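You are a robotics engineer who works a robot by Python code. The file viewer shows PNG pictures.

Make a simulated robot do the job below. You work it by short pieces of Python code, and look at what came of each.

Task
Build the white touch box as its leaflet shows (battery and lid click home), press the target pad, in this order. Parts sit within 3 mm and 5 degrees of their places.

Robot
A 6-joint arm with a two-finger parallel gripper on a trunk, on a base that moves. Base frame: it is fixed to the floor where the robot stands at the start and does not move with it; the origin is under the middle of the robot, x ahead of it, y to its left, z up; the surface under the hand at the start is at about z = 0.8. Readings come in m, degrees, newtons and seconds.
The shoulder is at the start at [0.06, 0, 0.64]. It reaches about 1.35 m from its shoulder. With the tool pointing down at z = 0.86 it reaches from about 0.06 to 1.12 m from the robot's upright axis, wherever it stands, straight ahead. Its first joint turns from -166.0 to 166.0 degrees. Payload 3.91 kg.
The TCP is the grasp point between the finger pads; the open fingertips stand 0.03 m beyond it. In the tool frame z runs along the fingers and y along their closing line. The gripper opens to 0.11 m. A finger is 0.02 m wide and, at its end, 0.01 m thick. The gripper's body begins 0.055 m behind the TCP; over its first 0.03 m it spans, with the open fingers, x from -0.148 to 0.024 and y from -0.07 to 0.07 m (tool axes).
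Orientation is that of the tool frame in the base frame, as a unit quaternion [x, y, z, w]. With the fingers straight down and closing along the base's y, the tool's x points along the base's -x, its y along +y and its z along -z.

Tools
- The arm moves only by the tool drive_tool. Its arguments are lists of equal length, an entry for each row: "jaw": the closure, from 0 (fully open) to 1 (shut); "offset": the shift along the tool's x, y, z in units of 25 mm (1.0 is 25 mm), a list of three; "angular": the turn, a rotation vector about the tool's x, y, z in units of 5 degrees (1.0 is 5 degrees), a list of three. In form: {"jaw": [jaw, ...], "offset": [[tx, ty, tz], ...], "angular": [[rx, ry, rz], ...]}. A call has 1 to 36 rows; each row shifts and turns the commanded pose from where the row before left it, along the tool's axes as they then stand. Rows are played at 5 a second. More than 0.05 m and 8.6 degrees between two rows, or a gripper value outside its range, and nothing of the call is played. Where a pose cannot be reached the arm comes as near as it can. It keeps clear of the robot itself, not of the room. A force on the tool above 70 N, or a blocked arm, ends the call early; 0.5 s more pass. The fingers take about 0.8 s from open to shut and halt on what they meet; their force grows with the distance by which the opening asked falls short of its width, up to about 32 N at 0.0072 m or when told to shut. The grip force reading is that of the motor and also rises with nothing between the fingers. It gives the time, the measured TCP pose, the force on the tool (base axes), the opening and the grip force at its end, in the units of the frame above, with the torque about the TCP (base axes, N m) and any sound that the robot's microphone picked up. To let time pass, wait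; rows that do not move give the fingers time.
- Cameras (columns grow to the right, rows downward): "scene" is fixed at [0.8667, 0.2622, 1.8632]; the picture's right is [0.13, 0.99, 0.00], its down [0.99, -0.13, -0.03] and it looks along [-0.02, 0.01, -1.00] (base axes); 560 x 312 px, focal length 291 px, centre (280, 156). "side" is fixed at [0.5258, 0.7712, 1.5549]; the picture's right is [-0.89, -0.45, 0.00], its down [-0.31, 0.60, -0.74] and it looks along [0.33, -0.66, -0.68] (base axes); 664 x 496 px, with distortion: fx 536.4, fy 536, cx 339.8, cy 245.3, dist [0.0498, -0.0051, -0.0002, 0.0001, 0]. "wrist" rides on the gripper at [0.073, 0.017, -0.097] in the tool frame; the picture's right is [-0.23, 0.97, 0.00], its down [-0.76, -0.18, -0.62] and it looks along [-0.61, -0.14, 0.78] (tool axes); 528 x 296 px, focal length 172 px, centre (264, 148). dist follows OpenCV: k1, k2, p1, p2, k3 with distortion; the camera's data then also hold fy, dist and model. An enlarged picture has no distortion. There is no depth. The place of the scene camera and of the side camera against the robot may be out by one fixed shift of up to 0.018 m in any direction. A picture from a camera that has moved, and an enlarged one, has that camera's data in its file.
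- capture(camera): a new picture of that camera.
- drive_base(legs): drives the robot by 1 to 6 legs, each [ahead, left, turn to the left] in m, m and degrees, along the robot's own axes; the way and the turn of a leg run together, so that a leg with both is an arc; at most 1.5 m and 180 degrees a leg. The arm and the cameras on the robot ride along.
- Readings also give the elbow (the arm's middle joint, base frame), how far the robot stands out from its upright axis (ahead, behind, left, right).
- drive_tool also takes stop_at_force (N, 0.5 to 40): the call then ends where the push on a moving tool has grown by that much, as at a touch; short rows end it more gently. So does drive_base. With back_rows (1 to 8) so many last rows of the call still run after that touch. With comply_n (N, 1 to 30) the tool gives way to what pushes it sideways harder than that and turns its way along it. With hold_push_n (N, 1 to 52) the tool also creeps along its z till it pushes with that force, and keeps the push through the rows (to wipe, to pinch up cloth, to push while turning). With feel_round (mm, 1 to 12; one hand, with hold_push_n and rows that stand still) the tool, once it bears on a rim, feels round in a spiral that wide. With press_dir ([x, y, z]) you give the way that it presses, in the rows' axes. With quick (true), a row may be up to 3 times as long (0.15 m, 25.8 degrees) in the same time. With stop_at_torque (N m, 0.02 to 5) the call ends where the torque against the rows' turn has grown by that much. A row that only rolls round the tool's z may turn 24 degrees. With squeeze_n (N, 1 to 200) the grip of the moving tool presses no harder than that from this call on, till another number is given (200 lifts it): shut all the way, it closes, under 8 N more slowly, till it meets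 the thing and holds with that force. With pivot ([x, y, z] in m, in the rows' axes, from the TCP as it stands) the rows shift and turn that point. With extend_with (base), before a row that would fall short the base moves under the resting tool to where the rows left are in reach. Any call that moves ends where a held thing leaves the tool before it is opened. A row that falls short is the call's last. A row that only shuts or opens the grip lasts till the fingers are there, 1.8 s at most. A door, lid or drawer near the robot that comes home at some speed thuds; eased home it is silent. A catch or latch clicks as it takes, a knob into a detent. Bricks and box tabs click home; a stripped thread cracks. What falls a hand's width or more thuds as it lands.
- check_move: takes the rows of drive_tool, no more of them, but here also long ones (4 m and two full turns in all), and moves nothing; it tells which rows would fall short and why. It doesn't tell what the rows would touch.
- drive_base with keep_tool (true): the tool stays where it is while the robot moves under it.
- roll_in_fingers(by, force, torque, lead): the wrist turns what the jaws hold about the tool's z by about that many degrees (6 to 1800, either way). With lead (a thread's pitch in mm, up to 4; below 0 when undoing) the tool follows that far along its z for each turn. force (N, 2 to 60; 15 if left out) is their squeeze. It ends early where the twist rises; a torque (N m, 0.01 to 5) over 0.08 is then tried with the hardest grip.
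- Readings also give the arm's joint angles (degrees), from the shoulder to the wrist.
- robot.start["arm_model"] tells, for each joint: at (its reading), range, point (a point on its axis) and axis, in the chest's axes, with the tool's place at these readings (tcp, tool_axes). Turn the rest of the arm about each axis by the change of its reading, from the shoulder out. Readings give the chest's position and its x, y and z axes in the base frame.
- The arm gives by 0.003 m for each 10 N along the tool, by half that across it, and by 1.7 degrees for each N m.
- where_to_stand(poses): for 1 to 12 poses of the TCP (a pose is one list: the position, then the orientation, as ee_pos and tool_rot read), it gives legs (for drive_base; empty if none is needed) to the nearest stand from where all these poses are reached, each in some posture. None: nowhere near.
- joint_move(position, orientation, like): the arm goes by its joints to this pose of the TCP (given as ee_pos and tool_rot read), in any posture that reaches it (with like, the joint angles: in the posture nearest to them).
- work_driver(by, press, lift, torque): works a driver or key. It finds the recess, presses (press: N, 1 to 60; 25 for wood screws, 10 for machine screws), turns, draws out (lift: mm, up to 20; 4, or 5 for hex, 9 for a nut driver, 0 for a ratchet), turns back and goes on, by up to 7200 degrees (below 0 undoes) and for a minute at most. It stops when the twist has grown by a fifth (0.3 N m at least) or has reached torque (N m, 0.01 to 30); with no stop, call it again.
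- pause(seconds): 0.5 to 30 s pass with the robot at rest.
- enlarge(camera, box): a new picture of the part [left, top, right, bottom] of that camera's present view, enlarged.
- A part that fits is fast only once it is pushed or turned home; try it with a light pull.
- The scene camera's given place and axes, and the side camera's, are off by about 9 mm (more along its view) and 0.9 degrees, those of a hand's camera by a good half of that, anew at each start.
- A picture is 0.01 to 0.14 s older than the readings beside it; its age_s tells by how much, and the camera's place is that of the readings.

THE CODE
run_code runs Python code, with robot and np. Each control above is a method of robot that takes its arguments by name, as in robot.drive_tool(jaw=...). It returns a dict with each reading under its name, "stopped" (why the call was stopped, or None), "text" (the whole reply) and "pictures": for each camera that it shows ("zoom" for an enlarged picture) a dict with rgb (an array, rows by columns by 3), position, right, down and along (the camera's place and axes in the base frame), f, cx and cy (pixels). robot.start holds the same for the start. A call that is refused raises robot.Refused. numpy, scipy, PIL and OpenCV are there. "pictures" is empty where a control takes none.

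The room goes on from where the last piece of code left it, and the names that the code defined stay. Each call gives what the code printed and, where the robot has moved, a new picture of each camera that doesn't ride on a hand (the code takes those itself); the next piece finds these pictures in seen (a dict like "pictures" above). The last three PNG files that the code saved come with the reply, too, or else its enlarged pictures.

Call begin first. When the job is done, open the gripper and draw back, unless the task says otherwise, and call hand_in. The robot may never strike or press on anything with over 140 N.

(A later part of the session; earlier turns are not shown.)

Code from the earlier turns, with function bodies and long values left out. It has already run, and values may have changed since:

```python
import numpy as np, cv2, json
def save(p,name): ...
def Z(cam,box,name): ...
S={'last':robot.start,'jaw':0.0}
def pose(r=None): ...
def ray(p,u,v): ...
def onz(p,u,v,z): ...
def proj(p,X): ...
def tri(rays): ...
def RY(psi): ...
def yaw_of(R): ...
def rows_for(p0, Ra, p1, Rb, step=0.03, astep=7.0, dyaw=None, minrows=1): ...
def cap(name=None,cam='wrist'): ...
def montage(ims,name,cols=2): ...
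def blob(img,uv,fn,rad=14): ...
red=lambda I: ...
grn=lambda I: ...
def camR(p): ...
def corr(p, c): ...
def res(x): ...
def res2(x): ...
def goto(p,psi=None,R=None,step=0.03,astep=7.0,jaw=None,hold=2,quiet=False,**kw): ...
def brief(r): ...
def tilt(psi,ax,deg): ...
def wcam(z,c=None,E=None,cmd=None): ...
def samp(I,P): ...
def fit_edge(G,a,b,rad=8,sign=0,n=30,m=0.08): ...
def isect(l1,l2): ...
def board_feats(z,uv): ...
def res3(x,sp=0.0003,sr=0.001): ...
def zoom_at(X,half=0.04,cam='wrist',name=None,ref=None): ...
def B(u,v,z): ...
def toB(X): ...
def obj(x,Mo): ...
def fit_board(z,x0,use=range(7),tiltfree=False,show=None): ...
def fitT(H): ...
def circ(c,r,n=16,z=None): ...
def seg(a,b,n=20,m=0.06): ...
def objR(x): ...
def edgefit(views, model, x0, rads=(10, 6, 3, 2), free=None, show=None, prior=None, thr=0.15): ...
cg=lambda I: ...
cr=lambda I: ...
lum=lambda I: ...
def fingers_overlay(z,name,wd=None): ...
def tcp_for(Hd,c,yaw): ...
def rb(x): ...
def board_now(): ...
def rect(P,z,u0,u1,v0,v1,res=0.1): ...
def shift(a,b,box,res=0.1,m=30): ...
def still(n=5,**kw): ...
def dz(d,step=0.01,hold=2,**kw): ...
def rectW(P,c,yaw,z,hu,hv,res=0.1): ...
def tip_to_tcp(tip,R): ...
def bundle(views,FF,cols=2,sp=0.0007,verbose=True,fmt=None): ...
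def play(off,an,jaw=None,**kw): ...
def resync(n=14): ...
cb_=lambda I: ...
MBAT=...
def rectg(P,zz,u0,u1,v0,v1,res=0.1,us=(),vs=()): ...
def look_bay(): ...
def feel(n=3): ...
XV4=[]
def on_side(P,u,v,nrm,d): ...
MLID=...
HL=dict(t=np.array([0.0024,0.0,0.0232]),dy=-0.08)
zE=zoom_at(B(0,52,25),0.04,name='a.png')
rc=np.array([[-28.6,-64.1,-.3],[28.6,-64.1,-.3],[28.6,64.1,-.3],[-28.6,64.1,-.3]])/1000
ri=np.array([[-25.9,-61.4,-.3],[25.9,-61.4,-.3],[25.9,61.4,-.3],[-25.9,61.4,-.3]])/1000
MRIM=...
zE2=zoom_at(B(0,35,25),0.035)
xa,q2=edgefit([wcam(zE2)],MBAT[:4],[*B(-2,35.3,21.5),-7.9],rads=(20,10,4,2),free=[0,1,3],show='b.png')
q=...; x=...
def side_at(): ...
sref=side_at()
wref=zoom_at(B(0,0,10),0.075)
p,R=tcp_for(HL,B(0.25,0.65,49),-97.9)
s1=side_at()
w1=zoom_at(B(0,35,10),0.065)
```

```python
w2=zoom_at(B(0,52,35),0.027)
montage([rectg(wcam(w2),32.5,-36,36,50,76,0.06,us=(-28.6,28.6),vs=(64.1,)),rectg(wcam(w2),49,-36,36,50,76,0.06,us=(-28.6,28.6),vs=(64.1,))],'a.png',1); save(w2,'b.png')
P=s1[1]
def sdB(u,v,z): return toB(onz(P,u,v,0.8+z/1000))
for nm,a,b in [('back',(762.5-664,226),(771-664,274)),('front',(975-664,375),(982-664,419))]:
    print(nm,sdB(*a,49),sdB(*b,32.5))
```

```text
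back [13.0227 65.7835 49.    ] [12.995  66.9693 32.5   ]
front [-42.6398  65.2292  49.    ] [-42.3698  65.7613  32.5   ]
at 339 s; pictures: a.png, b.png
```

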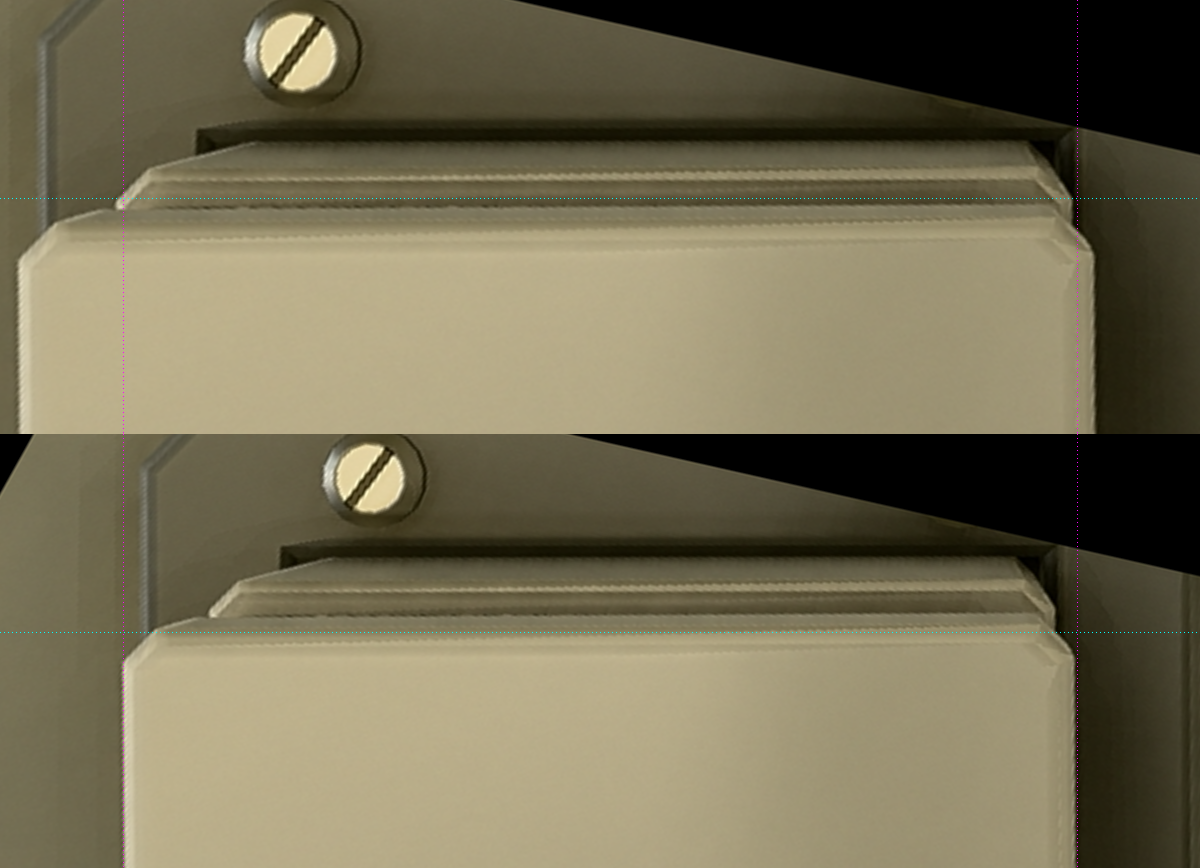

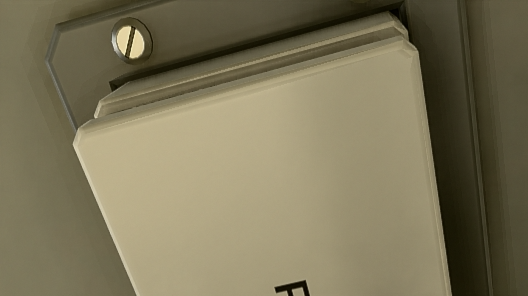

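```python
p,R=tcp_for(HL,B(-0.3,1.85,48),-98.12); goto(p,R=R,hold=2,step=0.002)
w2=zoom_at(B(0,52,35),0.027)
ims=[rectg(wcam(w2),32.5,-36,36,50,76,0.06,us=(-28.6,28.6),vs=(64.1,)),rectg(wcam(w2),48,-36,36,50,76,0.06,us=(-28.6,28.6),vs=(64.1,))]
montage(ims,'a.png',1)
for i in range(8):
    r=dz(-0.001,hold=2); f=feel(1)
    if np.linalg.norm(f)>3.5: break
s1=side_at(); save(s1[0],'b.png')
w2=zoom_at(B(0,52,35),0.027,name='c.png')
```

```text
t=339.5 p=[0.8476 0.4193 0.8711] dcmd=[ 1.4 -0.3 -0.1] yaw=-98.19 z=[-0.0015 -0.0013] F=[0.1, 0.2, -0.9] T=[0.0, 0.0, 0.02] w=0.0569 ff=32.6 stop=None ['mean force: [-0.03, -0.09, -0.38]']
t=340.2 p=[0.8458 0.42   0.8699] dcmd=[-0.4  0.4 -0.3] yaw=-98.19 z=[-0.0015 -0.0013] F=[-0.1, -0.6, 0.2] T=[0.04, 0.05, -0.03] w=0.0569 ff=32.2 stop=None ['mean force: [0.33, -0.16, -0.24]']
cmd [-0.3 -0.5 70.2] meas [-0.8 -0.2 69.8] F [ 0.1 -0.2 -0.6] T [0.049 0.007 0.05 ]
t=341.5 p=[0.8464 0.4207 0.8683] dcmd=[ 0.2  1.1 -0.9] yaw=-98.19 z=[-0.0015 -0.0013] F=[0.5, -0.3, -1.0] T=[-0.03, -0.01, 0.04] w=0.0569 ff=32.2 stop=None ['mean force: [0.02, 0.13, -0.51]']
cmd [-0.3 -0.5 69.2] meas [-0.3  0.7 68.2] F [ 0.2 -0.  -0.9] T [-0.03  -0.004  0.03 ]
t=342.6 p=[0.847  0.4198 0.8683] dcmd=[0.8 0.2 0.1] yaw=-98.19 z=[-0.0015 -0.0013] F=[-0.7, 0.1, 0.6] T=[-0.02, 0.02, 0.0] w=0.0569 ff=31.9 stop=None ['mean force: [0.14, -0.13, -0.64]']
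cmd [-0.3 -0.5 68.2] meas [ 0.5 -0.2 68.3] F [ 0.3  0.2 -0.5] T [-0.016  0.038 -0.04 ]
t=343.8 p=[0.8475 0.4199 0.866 ] dcmd=[ 1.3  0.3 -1.2] yaw=-98.19 z=[-0.0015 -0.0013] F=[-0.4, 0.3, 0.0] T=[0.03, -0.01, 0.0] w=0.0569 ff=31.6 stop=None ['mean force: [0.28, -0.2, -0.71]']
cmd [-0.3 -0.5 67.2] meas [ 0.9 -0.1 65.9] F [-0.3  0.2  0.1] T [-0.041  0.004  0.   ]
t=345.0 p=[0.8452 0.4199 0.8653] dcmd=[-1.   0.3 -0.9] yaw=-98.19 z=[-0.0015 -0.0013] F=[-0.5, 0.1, -0.3] T=[0.0, 0.02, -0.03] w=0.0569 ff=32.6 stop=None ['mean force: [-0.23, 0.17, -0.74]']
cmd [-0.3 -0.5 66.2] meas [-1.3 -0.4 65.3] F [-0.   0.2 -0.3] T [ 0.006  0.031 -0.01 ]
t=346.2 p=[0.8449 0.4198 0.8648] dcmd=[-1.3  0.2 -0.4] yaw=-98.19 z=[-0.0015 -0.0013] F=[0.2, 0.6, -0.8] T=[-0.01, 0.01, 0.0] w=0.0569 ff=32.2 stop=None ['mean force: [0.03, 0.18, -0.7]']
cmd [-0.3 -0.5 65.2] meas [-0.4 -1.1 65.3] F [ 0.2  0.1 -0.7] T [0.01  0.001 0.01 ]
t=347.4 p=[0.8461 0.4197 0.8635] dcmd=[-0.1  0.1 -0.7] yaw=-98.19 z=[-0.0015 -0.0013] F=[0.5, -0.5, -0.3] T=[0.01, 0.01, 0.01] w=0.0569 ff=32.1 stop=None ['mean force: [0.23, -0.15, -0.46]']
cmd [-0.3 -0.5 64.2] meas [-0.4 -0.6 63.4] F [ 0.4 -0.3 -0. ] T [-0.01  -0.001  0.01 ]
t=348.6 p=[0.8463 0.4177 0.8621] dcmd=[ 0.1 -1.9 -1.1] yaw=-98.19 z=[0. 0.] F=[0.1, 0.5, -0.7] T=[0.03, 0.01, -0.01] w=0.0569 ff=32.0 stop=None ['mean force: [0.02, 0.07, 0.23]']
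cmd [-0.3 -0.5 63.2] meas [ 0.1 -2.4 62.1] F [0.1 0.4 0.3] T [ 0.052 -0.013  0.03 ]
at 349 s; pictures: scene, side, a.png, b.png, c.png
```

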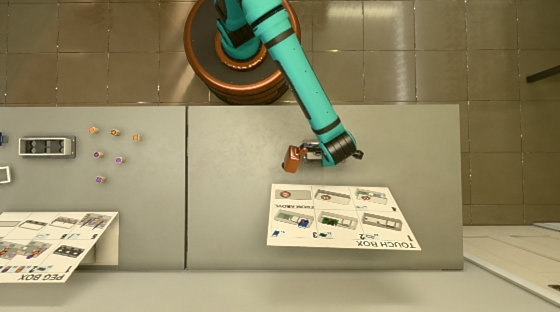

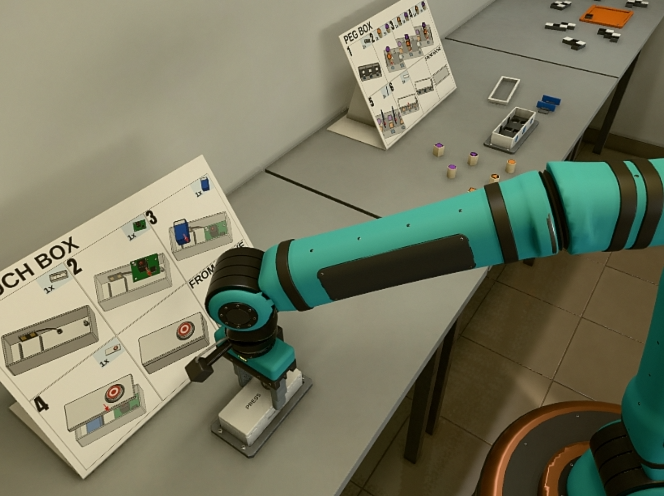

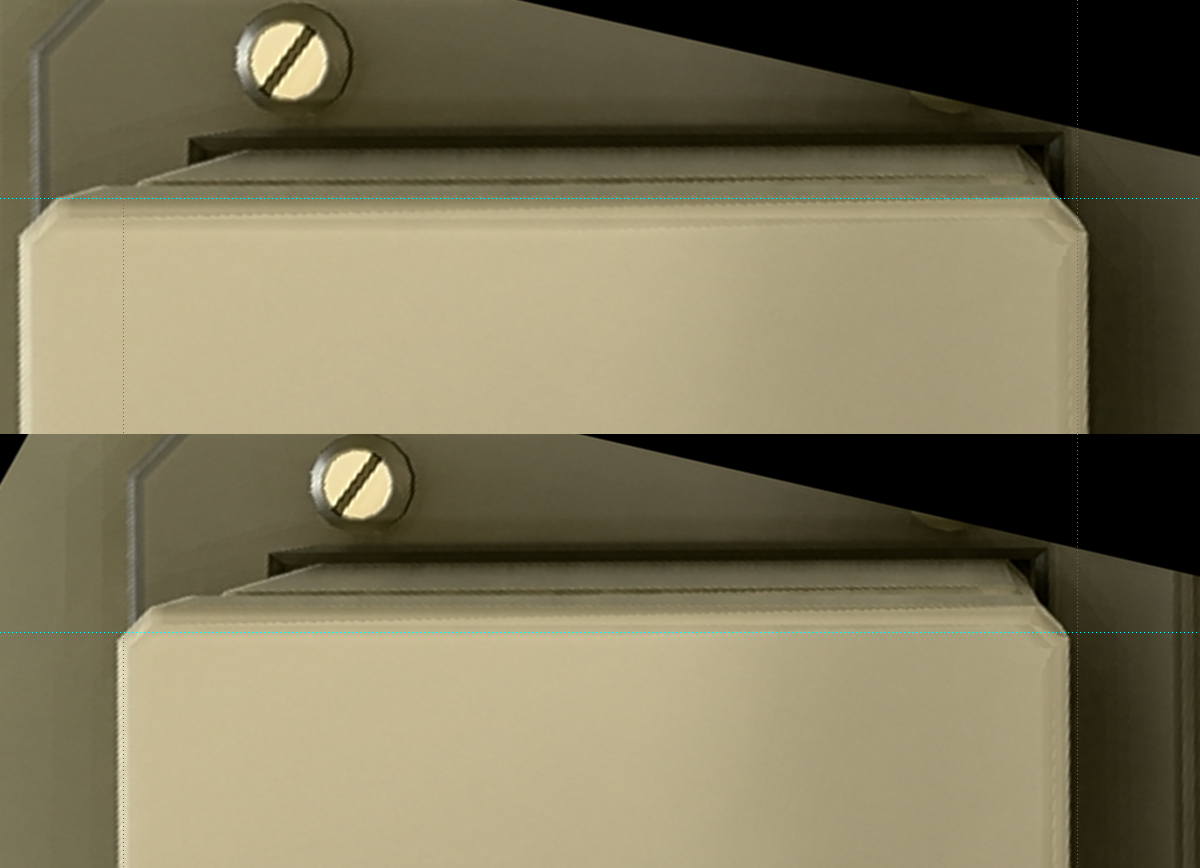

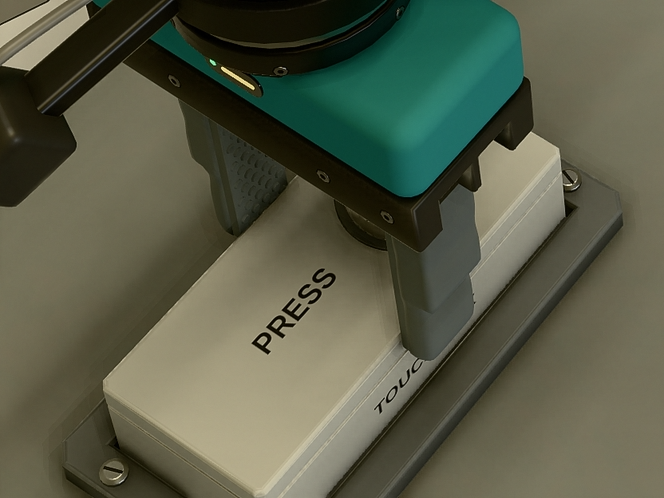

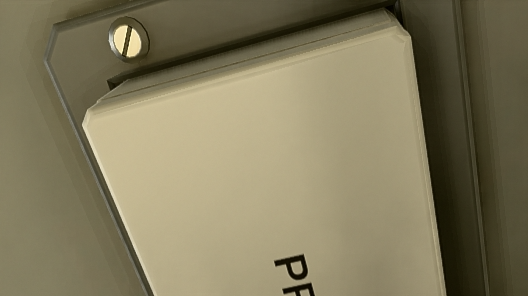

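```python
for i in range(12):
    r=dz(-0.001,hold=2); f=feel(1)
    if np.linalg.norm(f)>24: break
s1=side_at(); save(s1[0],'b.png'); save(s1[1],'a.png')
w2=zoom_at(B(0,10,40),0.06,name='c.png')
```

```text
t=349.8 p=[0.8464 0.4199 0.8632] dcmd=[0.2 0.3 1. ] yaw=-98.19 z=[-0.0028  0.0002] F=[0.2, -1.2, 3.1] T=[0.08, 0.06, 0.0] w=0.0569 ff=31.6 stop=None ['mean force: [0.22, -0.77, 3.41]']
cmd [-0.3 -0.5 62.2] meas [-0.1 -0.2 63.2] F [-0.2 -1.2  3.3] T [0.01  0.072 0.03 ]
t=351.0 p=[0.8465 0.4199 0.8631] dcmd=[0.3 0.3 1.9] yaw=-98.19 z=[-0.0028  0.0002] F=[0.6, -0.9, 3.8] T=[0.04, 0.01, 0.04] w=0.0569 ff=32.3 stop=None ['mean force: [-0.09, -1.46, 3.46]']
cmd [-0.3 -0.5 61.2] meas [-0.1 -0.2 63.1] F [-0.1 -0.9  3.1] T [-0.026  0.037  0.01 ]
t=352.2 p=[0.8464 0.4199 0.8631] dcmd=[0.2 0.3 2.9] yaw=-98.19 z=[0. 0.] F=[1.4, -0.3, 6.4] T=[0.03, 0.07, -0.04] w=0.0569 ff=31.9 stop=None ['mean force: [0.79, -0.52, 6.22]']
cmd [-0.3 -0.5 60.2] meas [-0.2 -0.2 63.1] F [0.8 0.2 5.8] T [-0.057  0.042  0.01 ]
t=353.4 p=[0.8463 0.4199 0.8631] dcmd=[0.1 0.3 3.9] yaw=-98.19 z=[0. 0.] F=[0.7, 0.1, 9.2] T=[0.01, 0.13, 0.0] w=0.0569 ff=31.6 stop=None ['mean force: [0.47, 0.13, 8.7]']
cmd [-0.3 -0.5 59.2] meas [-0.3 -0.2 63.1] F [0.5 0.  8.3] T [-0.043  0.085 -0.03 ]
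t=354.6 p=[0.8463 0.4199 0.8631] dcmd=[0.1 0.3 4.9] yaw=-98.19 z=[0. 0.] F=[0.2, 0.5, 11.1] T=[-0.03, 0.03, -0.03] w=0.0569 ff=31.8 stop=None ['mean force: [0.24, -0.07, 10.6]']
cmd [-0.3 -0.5 58.2] meas [-0.4 -0.3 63.1] F [ 0.4  0.4 10.6] T [-0.007  0.049 -0.03 ]
t=355.8 p=[0.8462 0.4198 0.8631] dcmd=[-0.   0.2  5.9] yaw=-98.19 z=[0. 0.] F=[0.1, 0.3, 13.6] T=[0.01, 0.05, 0.0] w=0.0569 ff=32.0 stop=None ['mean force: [1.04, 0.16, 12.52]']
cmd [-0.3 -0.5 57.2] meas [-0.3 -0.4 63.1] F [ 0.4  0.2 13.5] T [-0.072  0.08  -0.04 ]
t=357.0 p=[0.8461 0.4197 0.8631] dcmd=[-0.1  0.1  6.9] yaw=-98.19 z=[0. 0.] F=[0.1, 0.6, 16.0] T=[0.02, 0.1, 0.01] w=0.0569 ff=31.5 stop=None ['mean force: [0.76, 0.26, 15.77]', 'heard: snap']
cmd [-0.3 -0.5 56.2] meas [-0.4 -0.5 63.1] F [ 0.4  0.2 15.9] T [-0.01  0.14 -0.01]
t=358.2 p=[0.8461 0.4197 0.8631] dcmd=[-0.1  0.1  7.9] yaw=-98.19 z=[0. 0.] F=[0.8, 0.0, 18.6] T=[-0.03, 0.1, 0.02] w=0.0569 ff=32.1 stop=None ['mean force: [0.45, 0.32, 17.48]']
cmd [-0.3 -0.5 55.2] meas [-0.4 -0.5 63.1] F [-0.   0.7 18.4] T [-0.027  0.117 -0.01 ]
t=359.4 p=[0.8461 0.4196 0.8631] dcmd=[-0.1 -0.   8.9] yaw=-98.19 z=[0. 0.] F=[0.9, 0.0, 20.3] T=[-0.02, 0.08, -0.01] w=0.0569 ff=31.8 stop=None ['mean force: [0.15, 0.47, 20.35]']
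cmd [-0.3 -0.5 54.2] meas [-0.4 -0.6 63. ] F [ 0.1  0.8 20.5] T [-0.019  0.129  0.02 ]
t=360.6 p=[0.8461 0.4196 0.863 ] dcmd=[-0.1 -0.   9.8] yaw=-98.19 z=[0. 0.] F=[0.5, 0.2, 23.0] T=[-0.05, 0.12, 0.0] w=0.0569 ff=32.3 stop=None ['mean force: [-0.05, 0.57, 22.97]']
cmd [-0.3 -0.5 53.2] meas [-0.4 -0.6 63. ] F [-0.1  0.7 22.9] T [-0.026  0.107  0.02 ]
t=361.8 p=[0.8462 0.4195 0.863 ] dcmd=[-0.  -0.1 10.8] yaw=-98.19 z=[-0.0028  0.0002] F=[-2.8, 1.4, 25.8] T=[-0.05, 0.16, -0.06] w=0.0569 ff=31.7 stop=None ['mean force: [-2.9, 0.18, 25.5]']
cmd [-0.3 -0.5 52.2] meas [-0.2 -0.6 63. ] F [-3.   0.2 25.5] T [-0.034  0.167 -0.04 ]
at 362 s; pictures: scene, side, b.png, a.png, c.png
```

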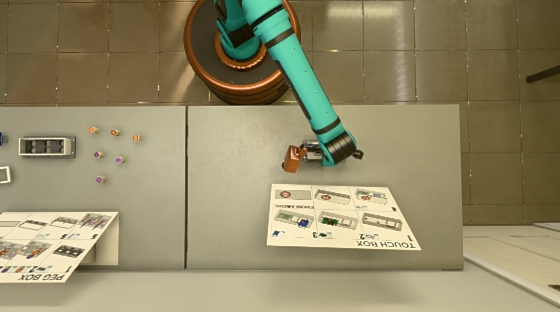

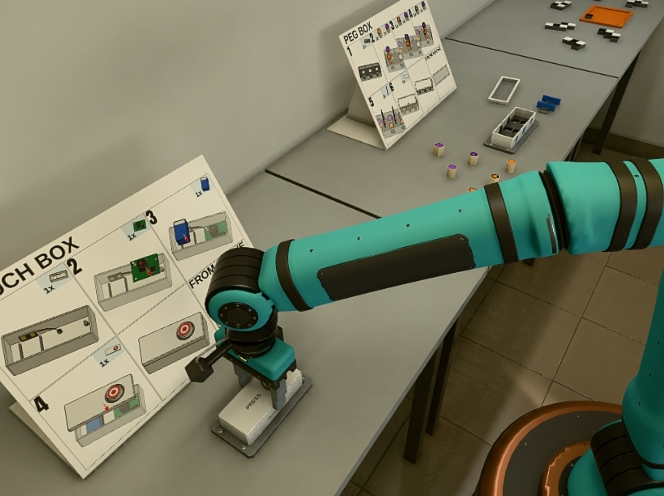

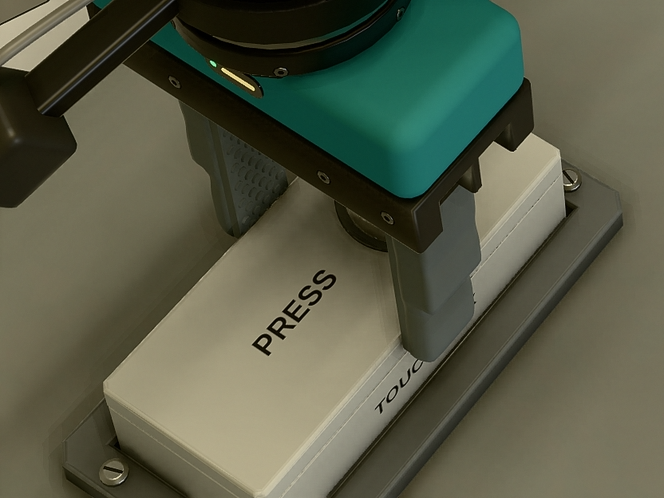

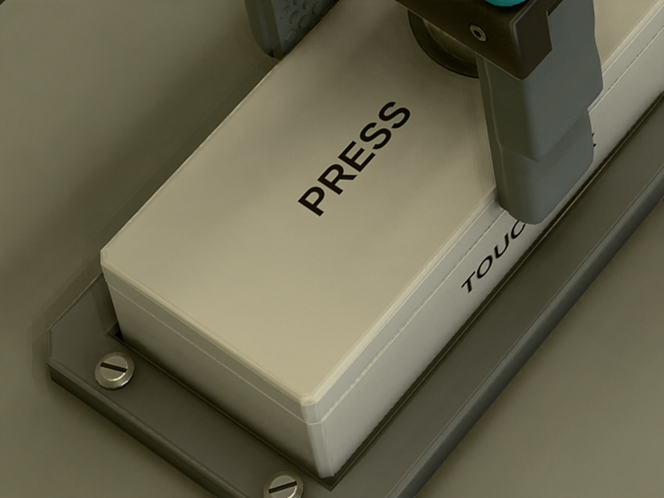

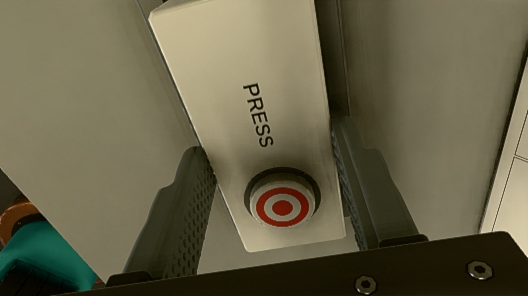

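```python
dz(0.0098,step=0.002); feel(1)
still(6,jaw=0.3)
dz(0.05,step=0.01,hold=3)
z=zoom_at(B(0,5,40),0.075); xl,q=edgefit([wcam(z)],MLID,[*B(-0.5,1.5,40.5),-98.1,0,0],show='a.png'); print(toB(xl[:3]),xl[3:],q)
pad=objR(xl).apply([0.0277,0,0.0078])+xl[:3]; print(toB(pad))
goto([pad[0],pad[1],pad[2]+0.03+0.03],psi=-98.1,hold=1)
still(8,jaw=1.0,squeeze_n=10)
goto([pad[0],pad[1],pad[2]+0.03+0.008],psi=-98.1,hold=3,step=0.006,stop_at_force=3)
zoom_at(pad,0.035,name='b.png'); zoom_at(pad,0.05,cam='side',name='c.png');
```

```text
t=363.8 p=[0.8469 0.4196 0.8633] dcmd=[ 0.7 -0.   1.3] yaw=-98.03 z=[-0.0028  0.0002] F=[-3.3, -1.6, 2.3] T=[0.02, 0.07, 0.1] w=0.0569 ff=32.6 stop=None ['mean force: [-3.63, -1.69, 3.33]']
cmd [-0.3 -0.5 62. ] meas [ 0.4 -0.5 63.3] F [-2.6 -2.8  1.4] T [0.028 0.085 0.12 ]
t=366.3 p=[0.8466 0.4196 0.8629] dcmd=[ 0.4 -0.   0.9] yaw=-98.03 z=[-0.0043 -0.0011] F=[1.0, 0.3, -0.2] T=[-0.02, -0.01, -0.03] w=0.0770 ff=0.1 stop=None ['mean force: [0.16, -0.06, -0.21]']
t=368.2 p=[0.8463 0.4194 0.9111] dcmd=[ 0.1 -0.2 -0.9] yaw=-98.03 z=[-0.003  -0.0026] F=[-0.5, 0.0, -0.5] T=[-0.03, 0.02, 0.0] w=0.0770 ff=0.1 stop=None ['mean force: [0.09, -0.32, 0.24]']
[ 0.3047  3.6944 42.9675] [-98.0595  -0.3118  -1.0181] (139, 152, 0.22387693896012403)
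[  0.2379 -23.9832  50.8464]
t=369.1 p=[0.8433 0.3961 0.9092] dcmd=[-0.1 -0.2 -1.6] yaw=-98.03 z=[ 0.0041 -0.0017] F=[0.5, 0.0, -0.3] T=[0.04, -0.01, 0.0] w=0.0770 ff=0.2 stop=None []
t=375.7 p=[0.8441 0.3964 0.9096] dcmd=[ 0.7  0.1 -1.2] yaw=-98.03 z=[-0.0028  0.0002] F=[-0.1, -0.1, -0.9] T=[-0.01, -0.03, -0.04] w=0.0000 ff=8.0 stop=None ['mean force: [-0.07, 0.03, 0.05]']
t=377.5 p=[0.8442 0.3962 0.8869] dcmd=[ 0.8 -0.1 -1.9] yaw=-98.03 z=[-0.0028  0.0002] F=[0.2, 0.6, -0.1] T=[0.01, 0.0, 0.02] w=0.0000 ff=7.6 stop=None ['mean force: [-0.03, -0.1, 0.05]']
at 377 s; pictures: scene, side, a.png, b.png, c.png
```

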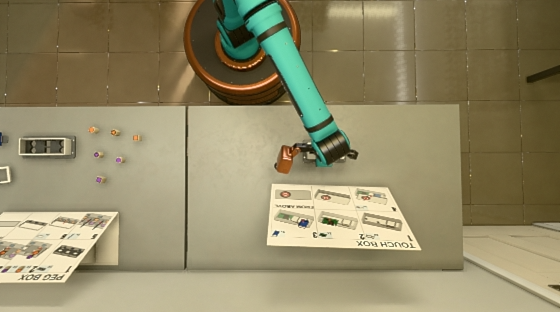

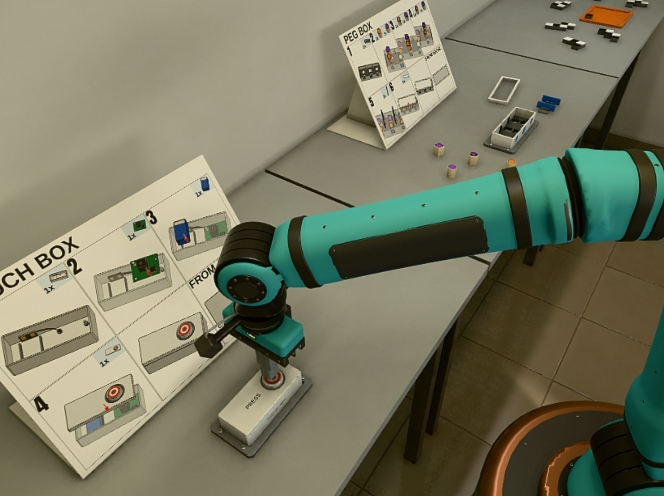

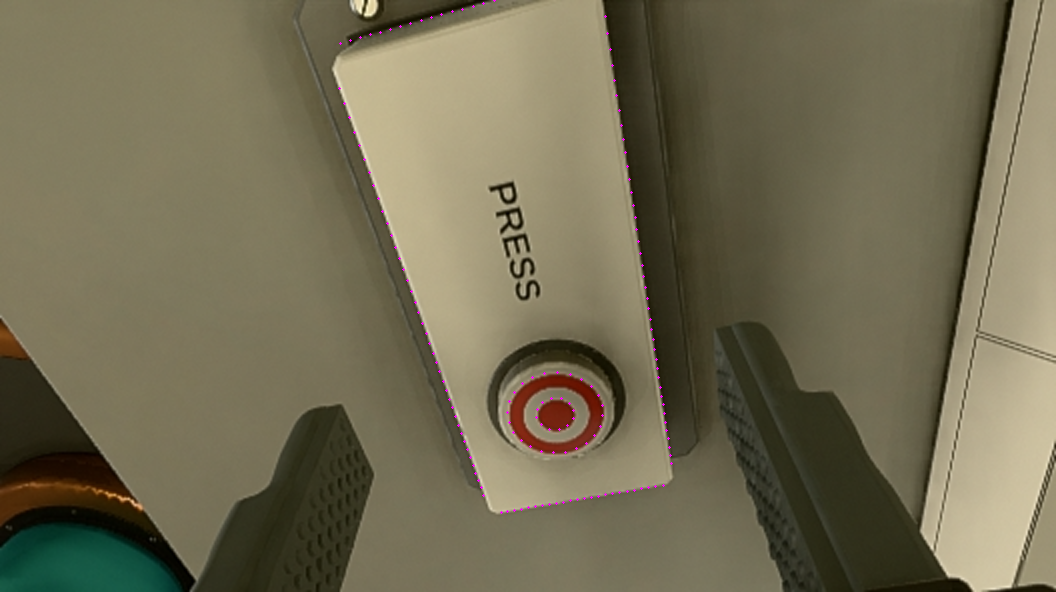

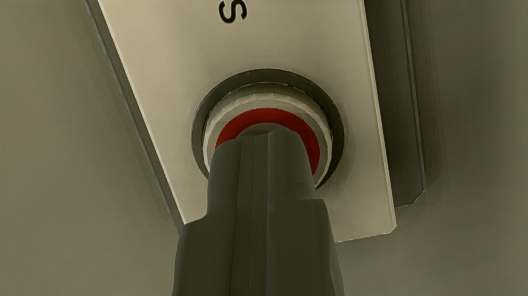

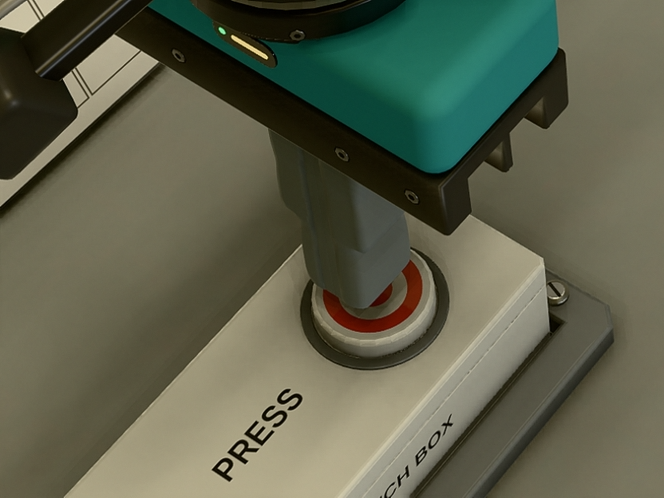

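```python
goto(B(-0.3,-26,82),psi=-98.1,hold=2,step=0.003,stop_at_force=3)
for i in range(16):
    r=dz(-0.001,hold=2); f=feel(1)
    if np.linalg.norm(f)>11: break
zoom_at(pad,0.035,name='b.png'); zoom_at(pad,0.05,cam='side',name='c.png');
```

```text
t=378.6 p=[0.842  0.3944 0.8816] dcmd=[-0.6 -0.  -0.4] yaw=-98.03 z=[-0.0028  0.0002] F=[1.2, 0.1, 0.5] T=[-0.01, -0.01, 0.01] w=0.0000 ff=8.4 stop=None ['mean force: [-0.25, 0.17, -0.28]']
t=379.3 p=[0.8424 0.394  0.8802] dcmd=[-0.2 -0.4 -0.8] yaw=-98.03 z=[-0.0028  0.0002] F=[0.0, 0.0, 1.4] T=[-0.02, -0.01, 0.03] w=0.0000 ff=8.3 stop=None ['mean force: [0.15, -0.4, -0.23]']
cmd [ -0.3 -26.   81. ] meas [ -0.4 -26.4  80.2] F [0.1 0.1 0.5] T [0.01  0.001 0.01 ]
t=380.5 p=[0.8424 0.394  0.8802] dcmd=[-0.2 -0.4  0.2] yaw=-98.03 z=[-0.0028  0.0002] F=[-0.1, -0.7, 0.3] T=[0.01, -0.03, 0.01] w=0.0000 ff=8.6 stop=None ['mean force: [-0.02, 0.26, 0.07]']
cmd [ -0.3 -26.   80. ] meas [ -0.4 -26.4  80.2] F [-0.2  0.1 -0.5] T [-0.01  -0.001 -0.03 ]
t=381.7 p=[0.8418 0.3941 0.8789] dcmd=[-0.8 -0.3 -0.1] yaw=-98.03 z=[-0.0028  0.0002] F=[0.4, -0.2, 0.3] T=[0.03, 0.0, 0.05] w=0.0000 ff=8.1 stop=None ['mean force: [0.28, 0.37, -0.6]']
cmd [ -0.3 -26.   79. ] meas [ -1.  -26.4  78.9] F [ 0.1 -0.3  0. ] T [ 0.033 -0.016  0.02 ]
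t=382.9 p=[0.8429 0.3951 0.8774] dcmd=[ 0.3  0.7 -0.6] yaw=-98.03 z=[-0.0028  0.0002] F=[-0.2, 0.1, 0.0] T=[0.02, -0.02, -0.03] w=0.0000 ff=7.7 stop=None ['mean force: [-0.14, -0.24, 0.21]']
cmd [ -0.3 -26.   78. ] meas [ -0.2 -25.3  77.4] F [ 0.3 -0.   0.2] T [-0.004 -0.041  0.   ]
t=384.1 p=[0.8443 0.3955 0.8769] dcmd=[ 1.7  1.1 -0.1] yaw=-98.03 z=[-0.0028  0.0002] F=[-0.2, -0.3, 0.7] T=[-0.02, -0.01, -0.05] w=0.0000 ff=7.7 stop=None ['mean force: [0.03, -0.14, 0.06]']
cmd [ -0.3 -26.   77. ] meas [  0.9 -24.7  76.7] F [-0.   0.2 -0.1] T [ 0.011 -0.008 -0.04 ]
t=385.3 p=[0.8426 0.3948 0.8756] dcmd=[ 0.   0.4 -0.4] yaw=-98.03 z=[-0.0028  0.0002] F=[0.0, 0.1, -0.1] T=[0.0, -0.01, -0.01] w=0.0000 ff=8.1 stop=None ['mean force: [0.22, 0.12, -0.09]']
cmd [ -0.3 -26.   76. ] meas [ -0.3 -25.6  75.6] F [-0.   0.1  0.3] T [ 0.04   0.006 -0.01 ]
t=386.6 p=[0.8431 0.3946 0.8755] dcmd=[0.5 0.2 0.5] yaw=-98.03 z=[-0.0028  0.0002] F=[0.1, 0.4, 0.3] T=[-0.01, -0.01, 0.04] w=0.0000 ff=7.6 stop=None ['mean force: [-0.43, 0.15, 1.31]']
cmd [ -0.3 -26.   75. ] meas [ -0.  -25.8  75.4] F [0.4 0.4 0.8] T [-0.011  0.008 -0.02 ]
t=387.8 p=[0.842  0.3954 0.8744] dcmd=[-0.6  1.   0.4] yaw=-98.03 z=[-0.0028  0.0002] F=[0.8, 0.0, 1.1] T=[-0.02, 0.0, 0.0] w=0.0000 ff=7.6 stop=None ['mean force: [0.68, 0.39, 1.43]']
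cmd [ -0.3 -26.   74. ] meas [ -1.  -25.1  74.4] F [0.5 0.4 1.3] T [ 0.013 -0.018 -0.04 ]
t=389.0 p=[0.8421 0.3945 0.8732] dcmd=[-0.5  0.1  0.2] yaw=-98.03 z=[-0.0028  0.0002] F=[1.5, 0.9, 2.6] T=[0.05, -0.06, -0.04] w=0.0000 ff=8.4 stop=None ['mean force: [1.34, 0.3, 1.21]', 'heard: click']
cmd [ -0.3 -26.   73. ] meas [ -0.8 -26.   73.3] F [0.6 0.3 1.4] T [0.01  0.001 0.02 ]
t=390.2 p=[0.8431 0.3933 0.8723] dcmd=[ 0.5 -1.1  0.3] yaw=-98.03 z=[-0.0028  0.0002] F=[0.8, 0.9, 2.6] T=[0.02, -0.01, -0.01] w=0.0000 ff=7.3 stop=None ['mean force: [0.52, 0.57, 1.85]']
cmd [ -0.3 -26.   72. ] meas [  0.3 -27.1  72.3] F [0.9 0.6 1.9] T [ 0.044 -0.024  0.   ]
t=391.4 p=[0.8433 0.3932 0.8722] dcmd=[ 0.7 -1.2  1.2] yaw=-98.03 z=[-0.0028  0.0002] F=[-2.0, 0.4, 3.5] T=[0.0, 0.06, 0.03] w=0.0000 ff=7.7 stop=None ['mean force: [-1.46, -0.07, 3.31]']
cmd [ -0.3 -26.   71. ] meas [  0.7 -27.2  72.2] F [-1.5  0.4  4. ] T [ 0.001  0.061 -0.02 ]
t=392.6 p=[0.8436 0.3931 0.8722] dcmd=[ 1.  -1.3  2.2] yaw=-98.03 z=[-0.0041  0.0017] F=[-2.2, 0.8, 5.4] T=[-0.01, 0.05, 0.03] w=0.0000 ff=7.8 stop=None ['mean force: [-2.73, 0.55, 5.75]']
cmd [ -0.3 -26.   70. ] meas [  0.4 -26.   72.9] F [-2.8 -0.1  6.1] T [0.001 0.061 0.07 ]
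t=393.8 p=[0.8432 0.3943 0.8729] dcmd=[ 0.6 -0.1  3.9] yaw=-98.03 z=[-0.0028  0.0002] F=[-0.2, -2.2, 8.6] T=[-0.03, 0.03, 0.06] w=0.0000 ff=8.0 stop=None ['mean force: [-0.45, -1.91, 8.08]']
cmd [ -0.3 -26.   69. ] meas [  0.3 -25.9  72.9] F [ 0.  -2.2  8.7] T [-0.054  0.023  0.01 ]
t=395.0 p=[0.8431 0.3944 0.8728] dcmd=[ 0.5 -0.   4.8] yaw=-98.03 z=[0. 0.] F=[0.9, -0.2, 10.8] T=[0.04, -0.02, 0.02] w=0.0000 ff=7.3 stop=None ['mean force: [0.87, 0.05, 11.22]']
cmd [ -0.3 -26.   68. ] meas [  0.2 -25.9  72.8] F [ 0.6  0.4 11. ] T [ 0.021 -0.007  0.04 ]
at 396 s; pictures: scene, side, b.png, c.png
```

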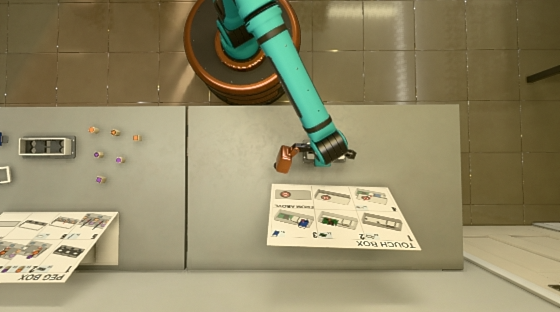

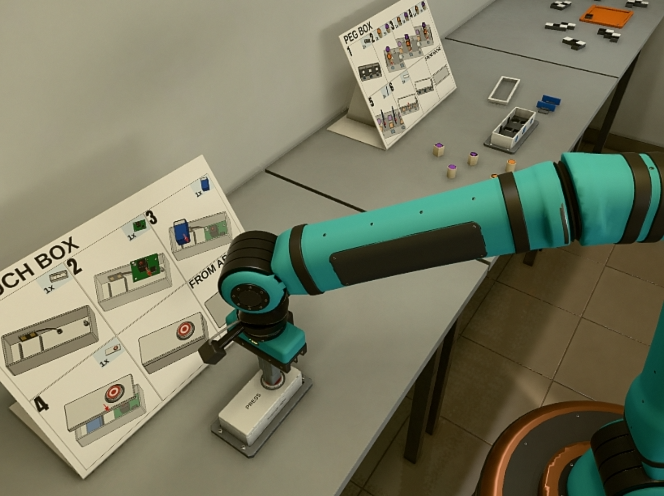

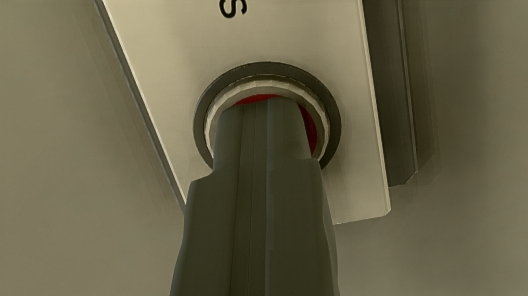

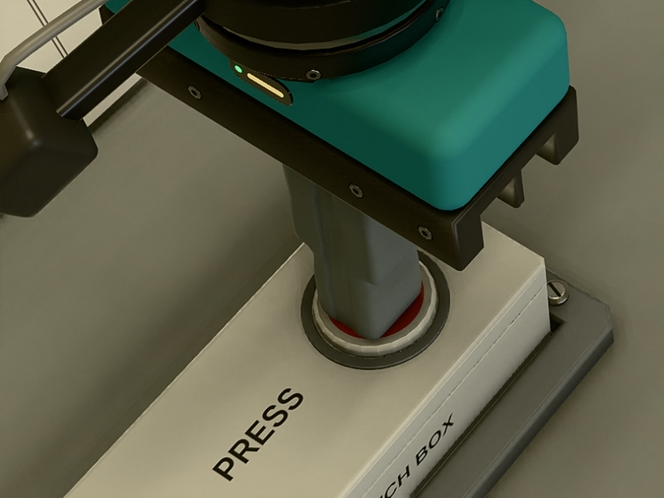

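```python
dz(0.015,step=0.003); dz(0.06,step=0.02,hold=1)
still(6,jaw=0.0,squeeze_n=200)
z=zoom_at(B(0,0,40),0.085)
goto([0.70,0.18,1.05],psi=-60,hold=2)
a=Z('side',[200,350,320,465],'a.png'); b=Z('scene',[290,125,360,175],'b.png'); save(z,'c.png')
```

```text
t=397.2 p=[0.8432 0.3946 0.8824] dcmd=[ 0.6  0.2 -0.6] yaw=-98.03 z=[-0.0028  0.0002] F=[-0.4, 0.5, -0.1] T=[0.0, -0.02, 0.02] w=0.0000 ff=7.6 stop=None ['mean force: [-0.32, -0.33, 0.33]']
t=398.5 p=[0.8429 0.3931 0.9424] dcmd=[ 0.3 -1.3 -0.6] yaw=-98.03 z=[-0.0028  0.0002] F=[-0.8, -0.7, 0.3] T=[-0.03, 0.0, 0.02] w=0.0000 ff=7.9 stop=None []
t=400.5 p=[0.8427 0.3932 0.942 ] dcmd=[ 0.1 -1.2 -1. ] yaw=-98.03 z=[ 0.0026 -0.003 ] F=[0.3, 0.1, 0.9] T=[0.03, -0.02, -0.01] w=0.1103 ff=0.0 stop=None ['mean force: [0.04, -0.07, -0.11]']
t=403.8 p=[0.7005 0.1789 1.0479] dcmd=[ 0.5 -1.1 -2.1] yaw=-60.10 z=[-0.0025  0.0037] F=[0.1, 0.3, -0.3] T=[0.0, 0.01, -0.01] w=0.1103 ff=0.0 stop=None ['mean force: [-0.29, -0.29, 0.04]']
at 404 s; pictures: scene, side, a.png, b.png, c.png
```

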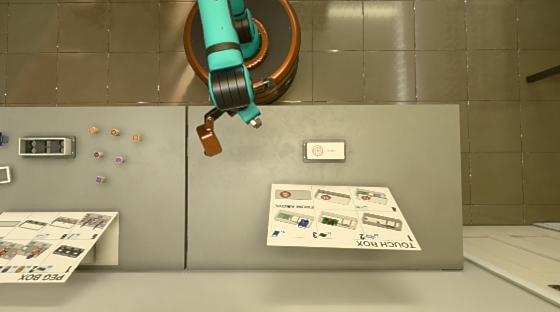

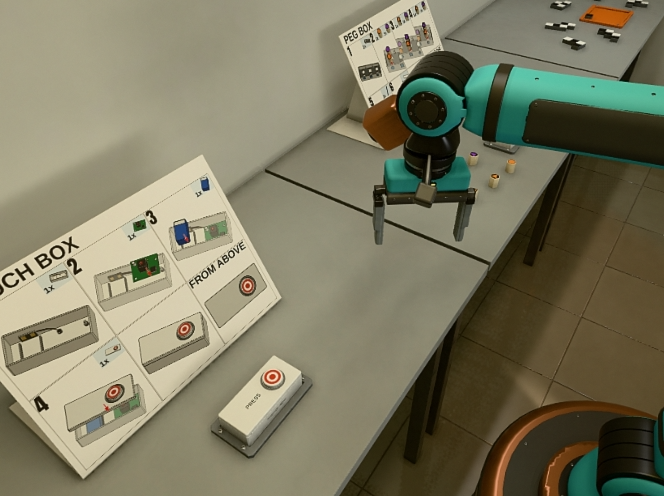

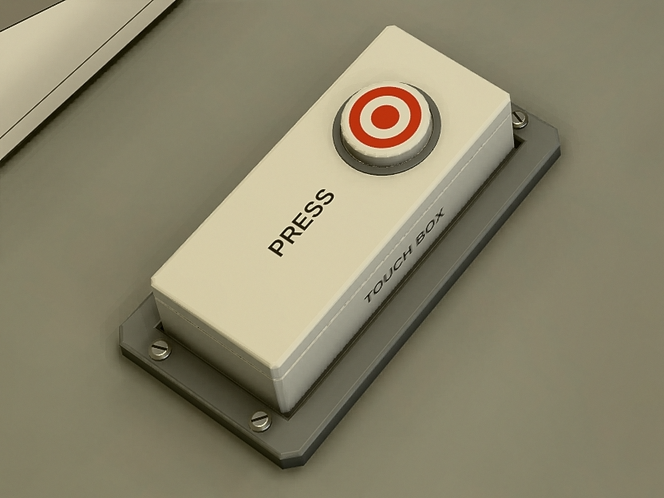

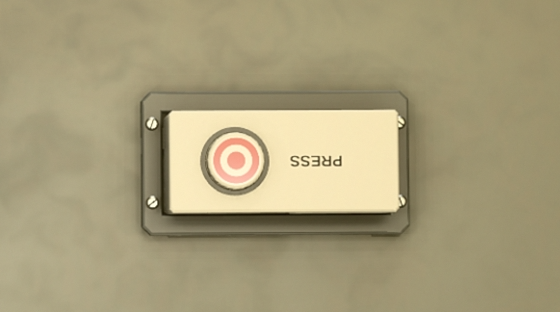

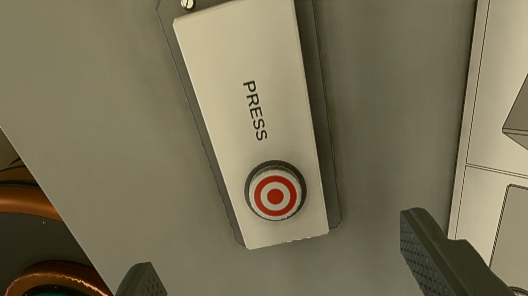

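Request:
hand_in()

```text
Handed in.
```

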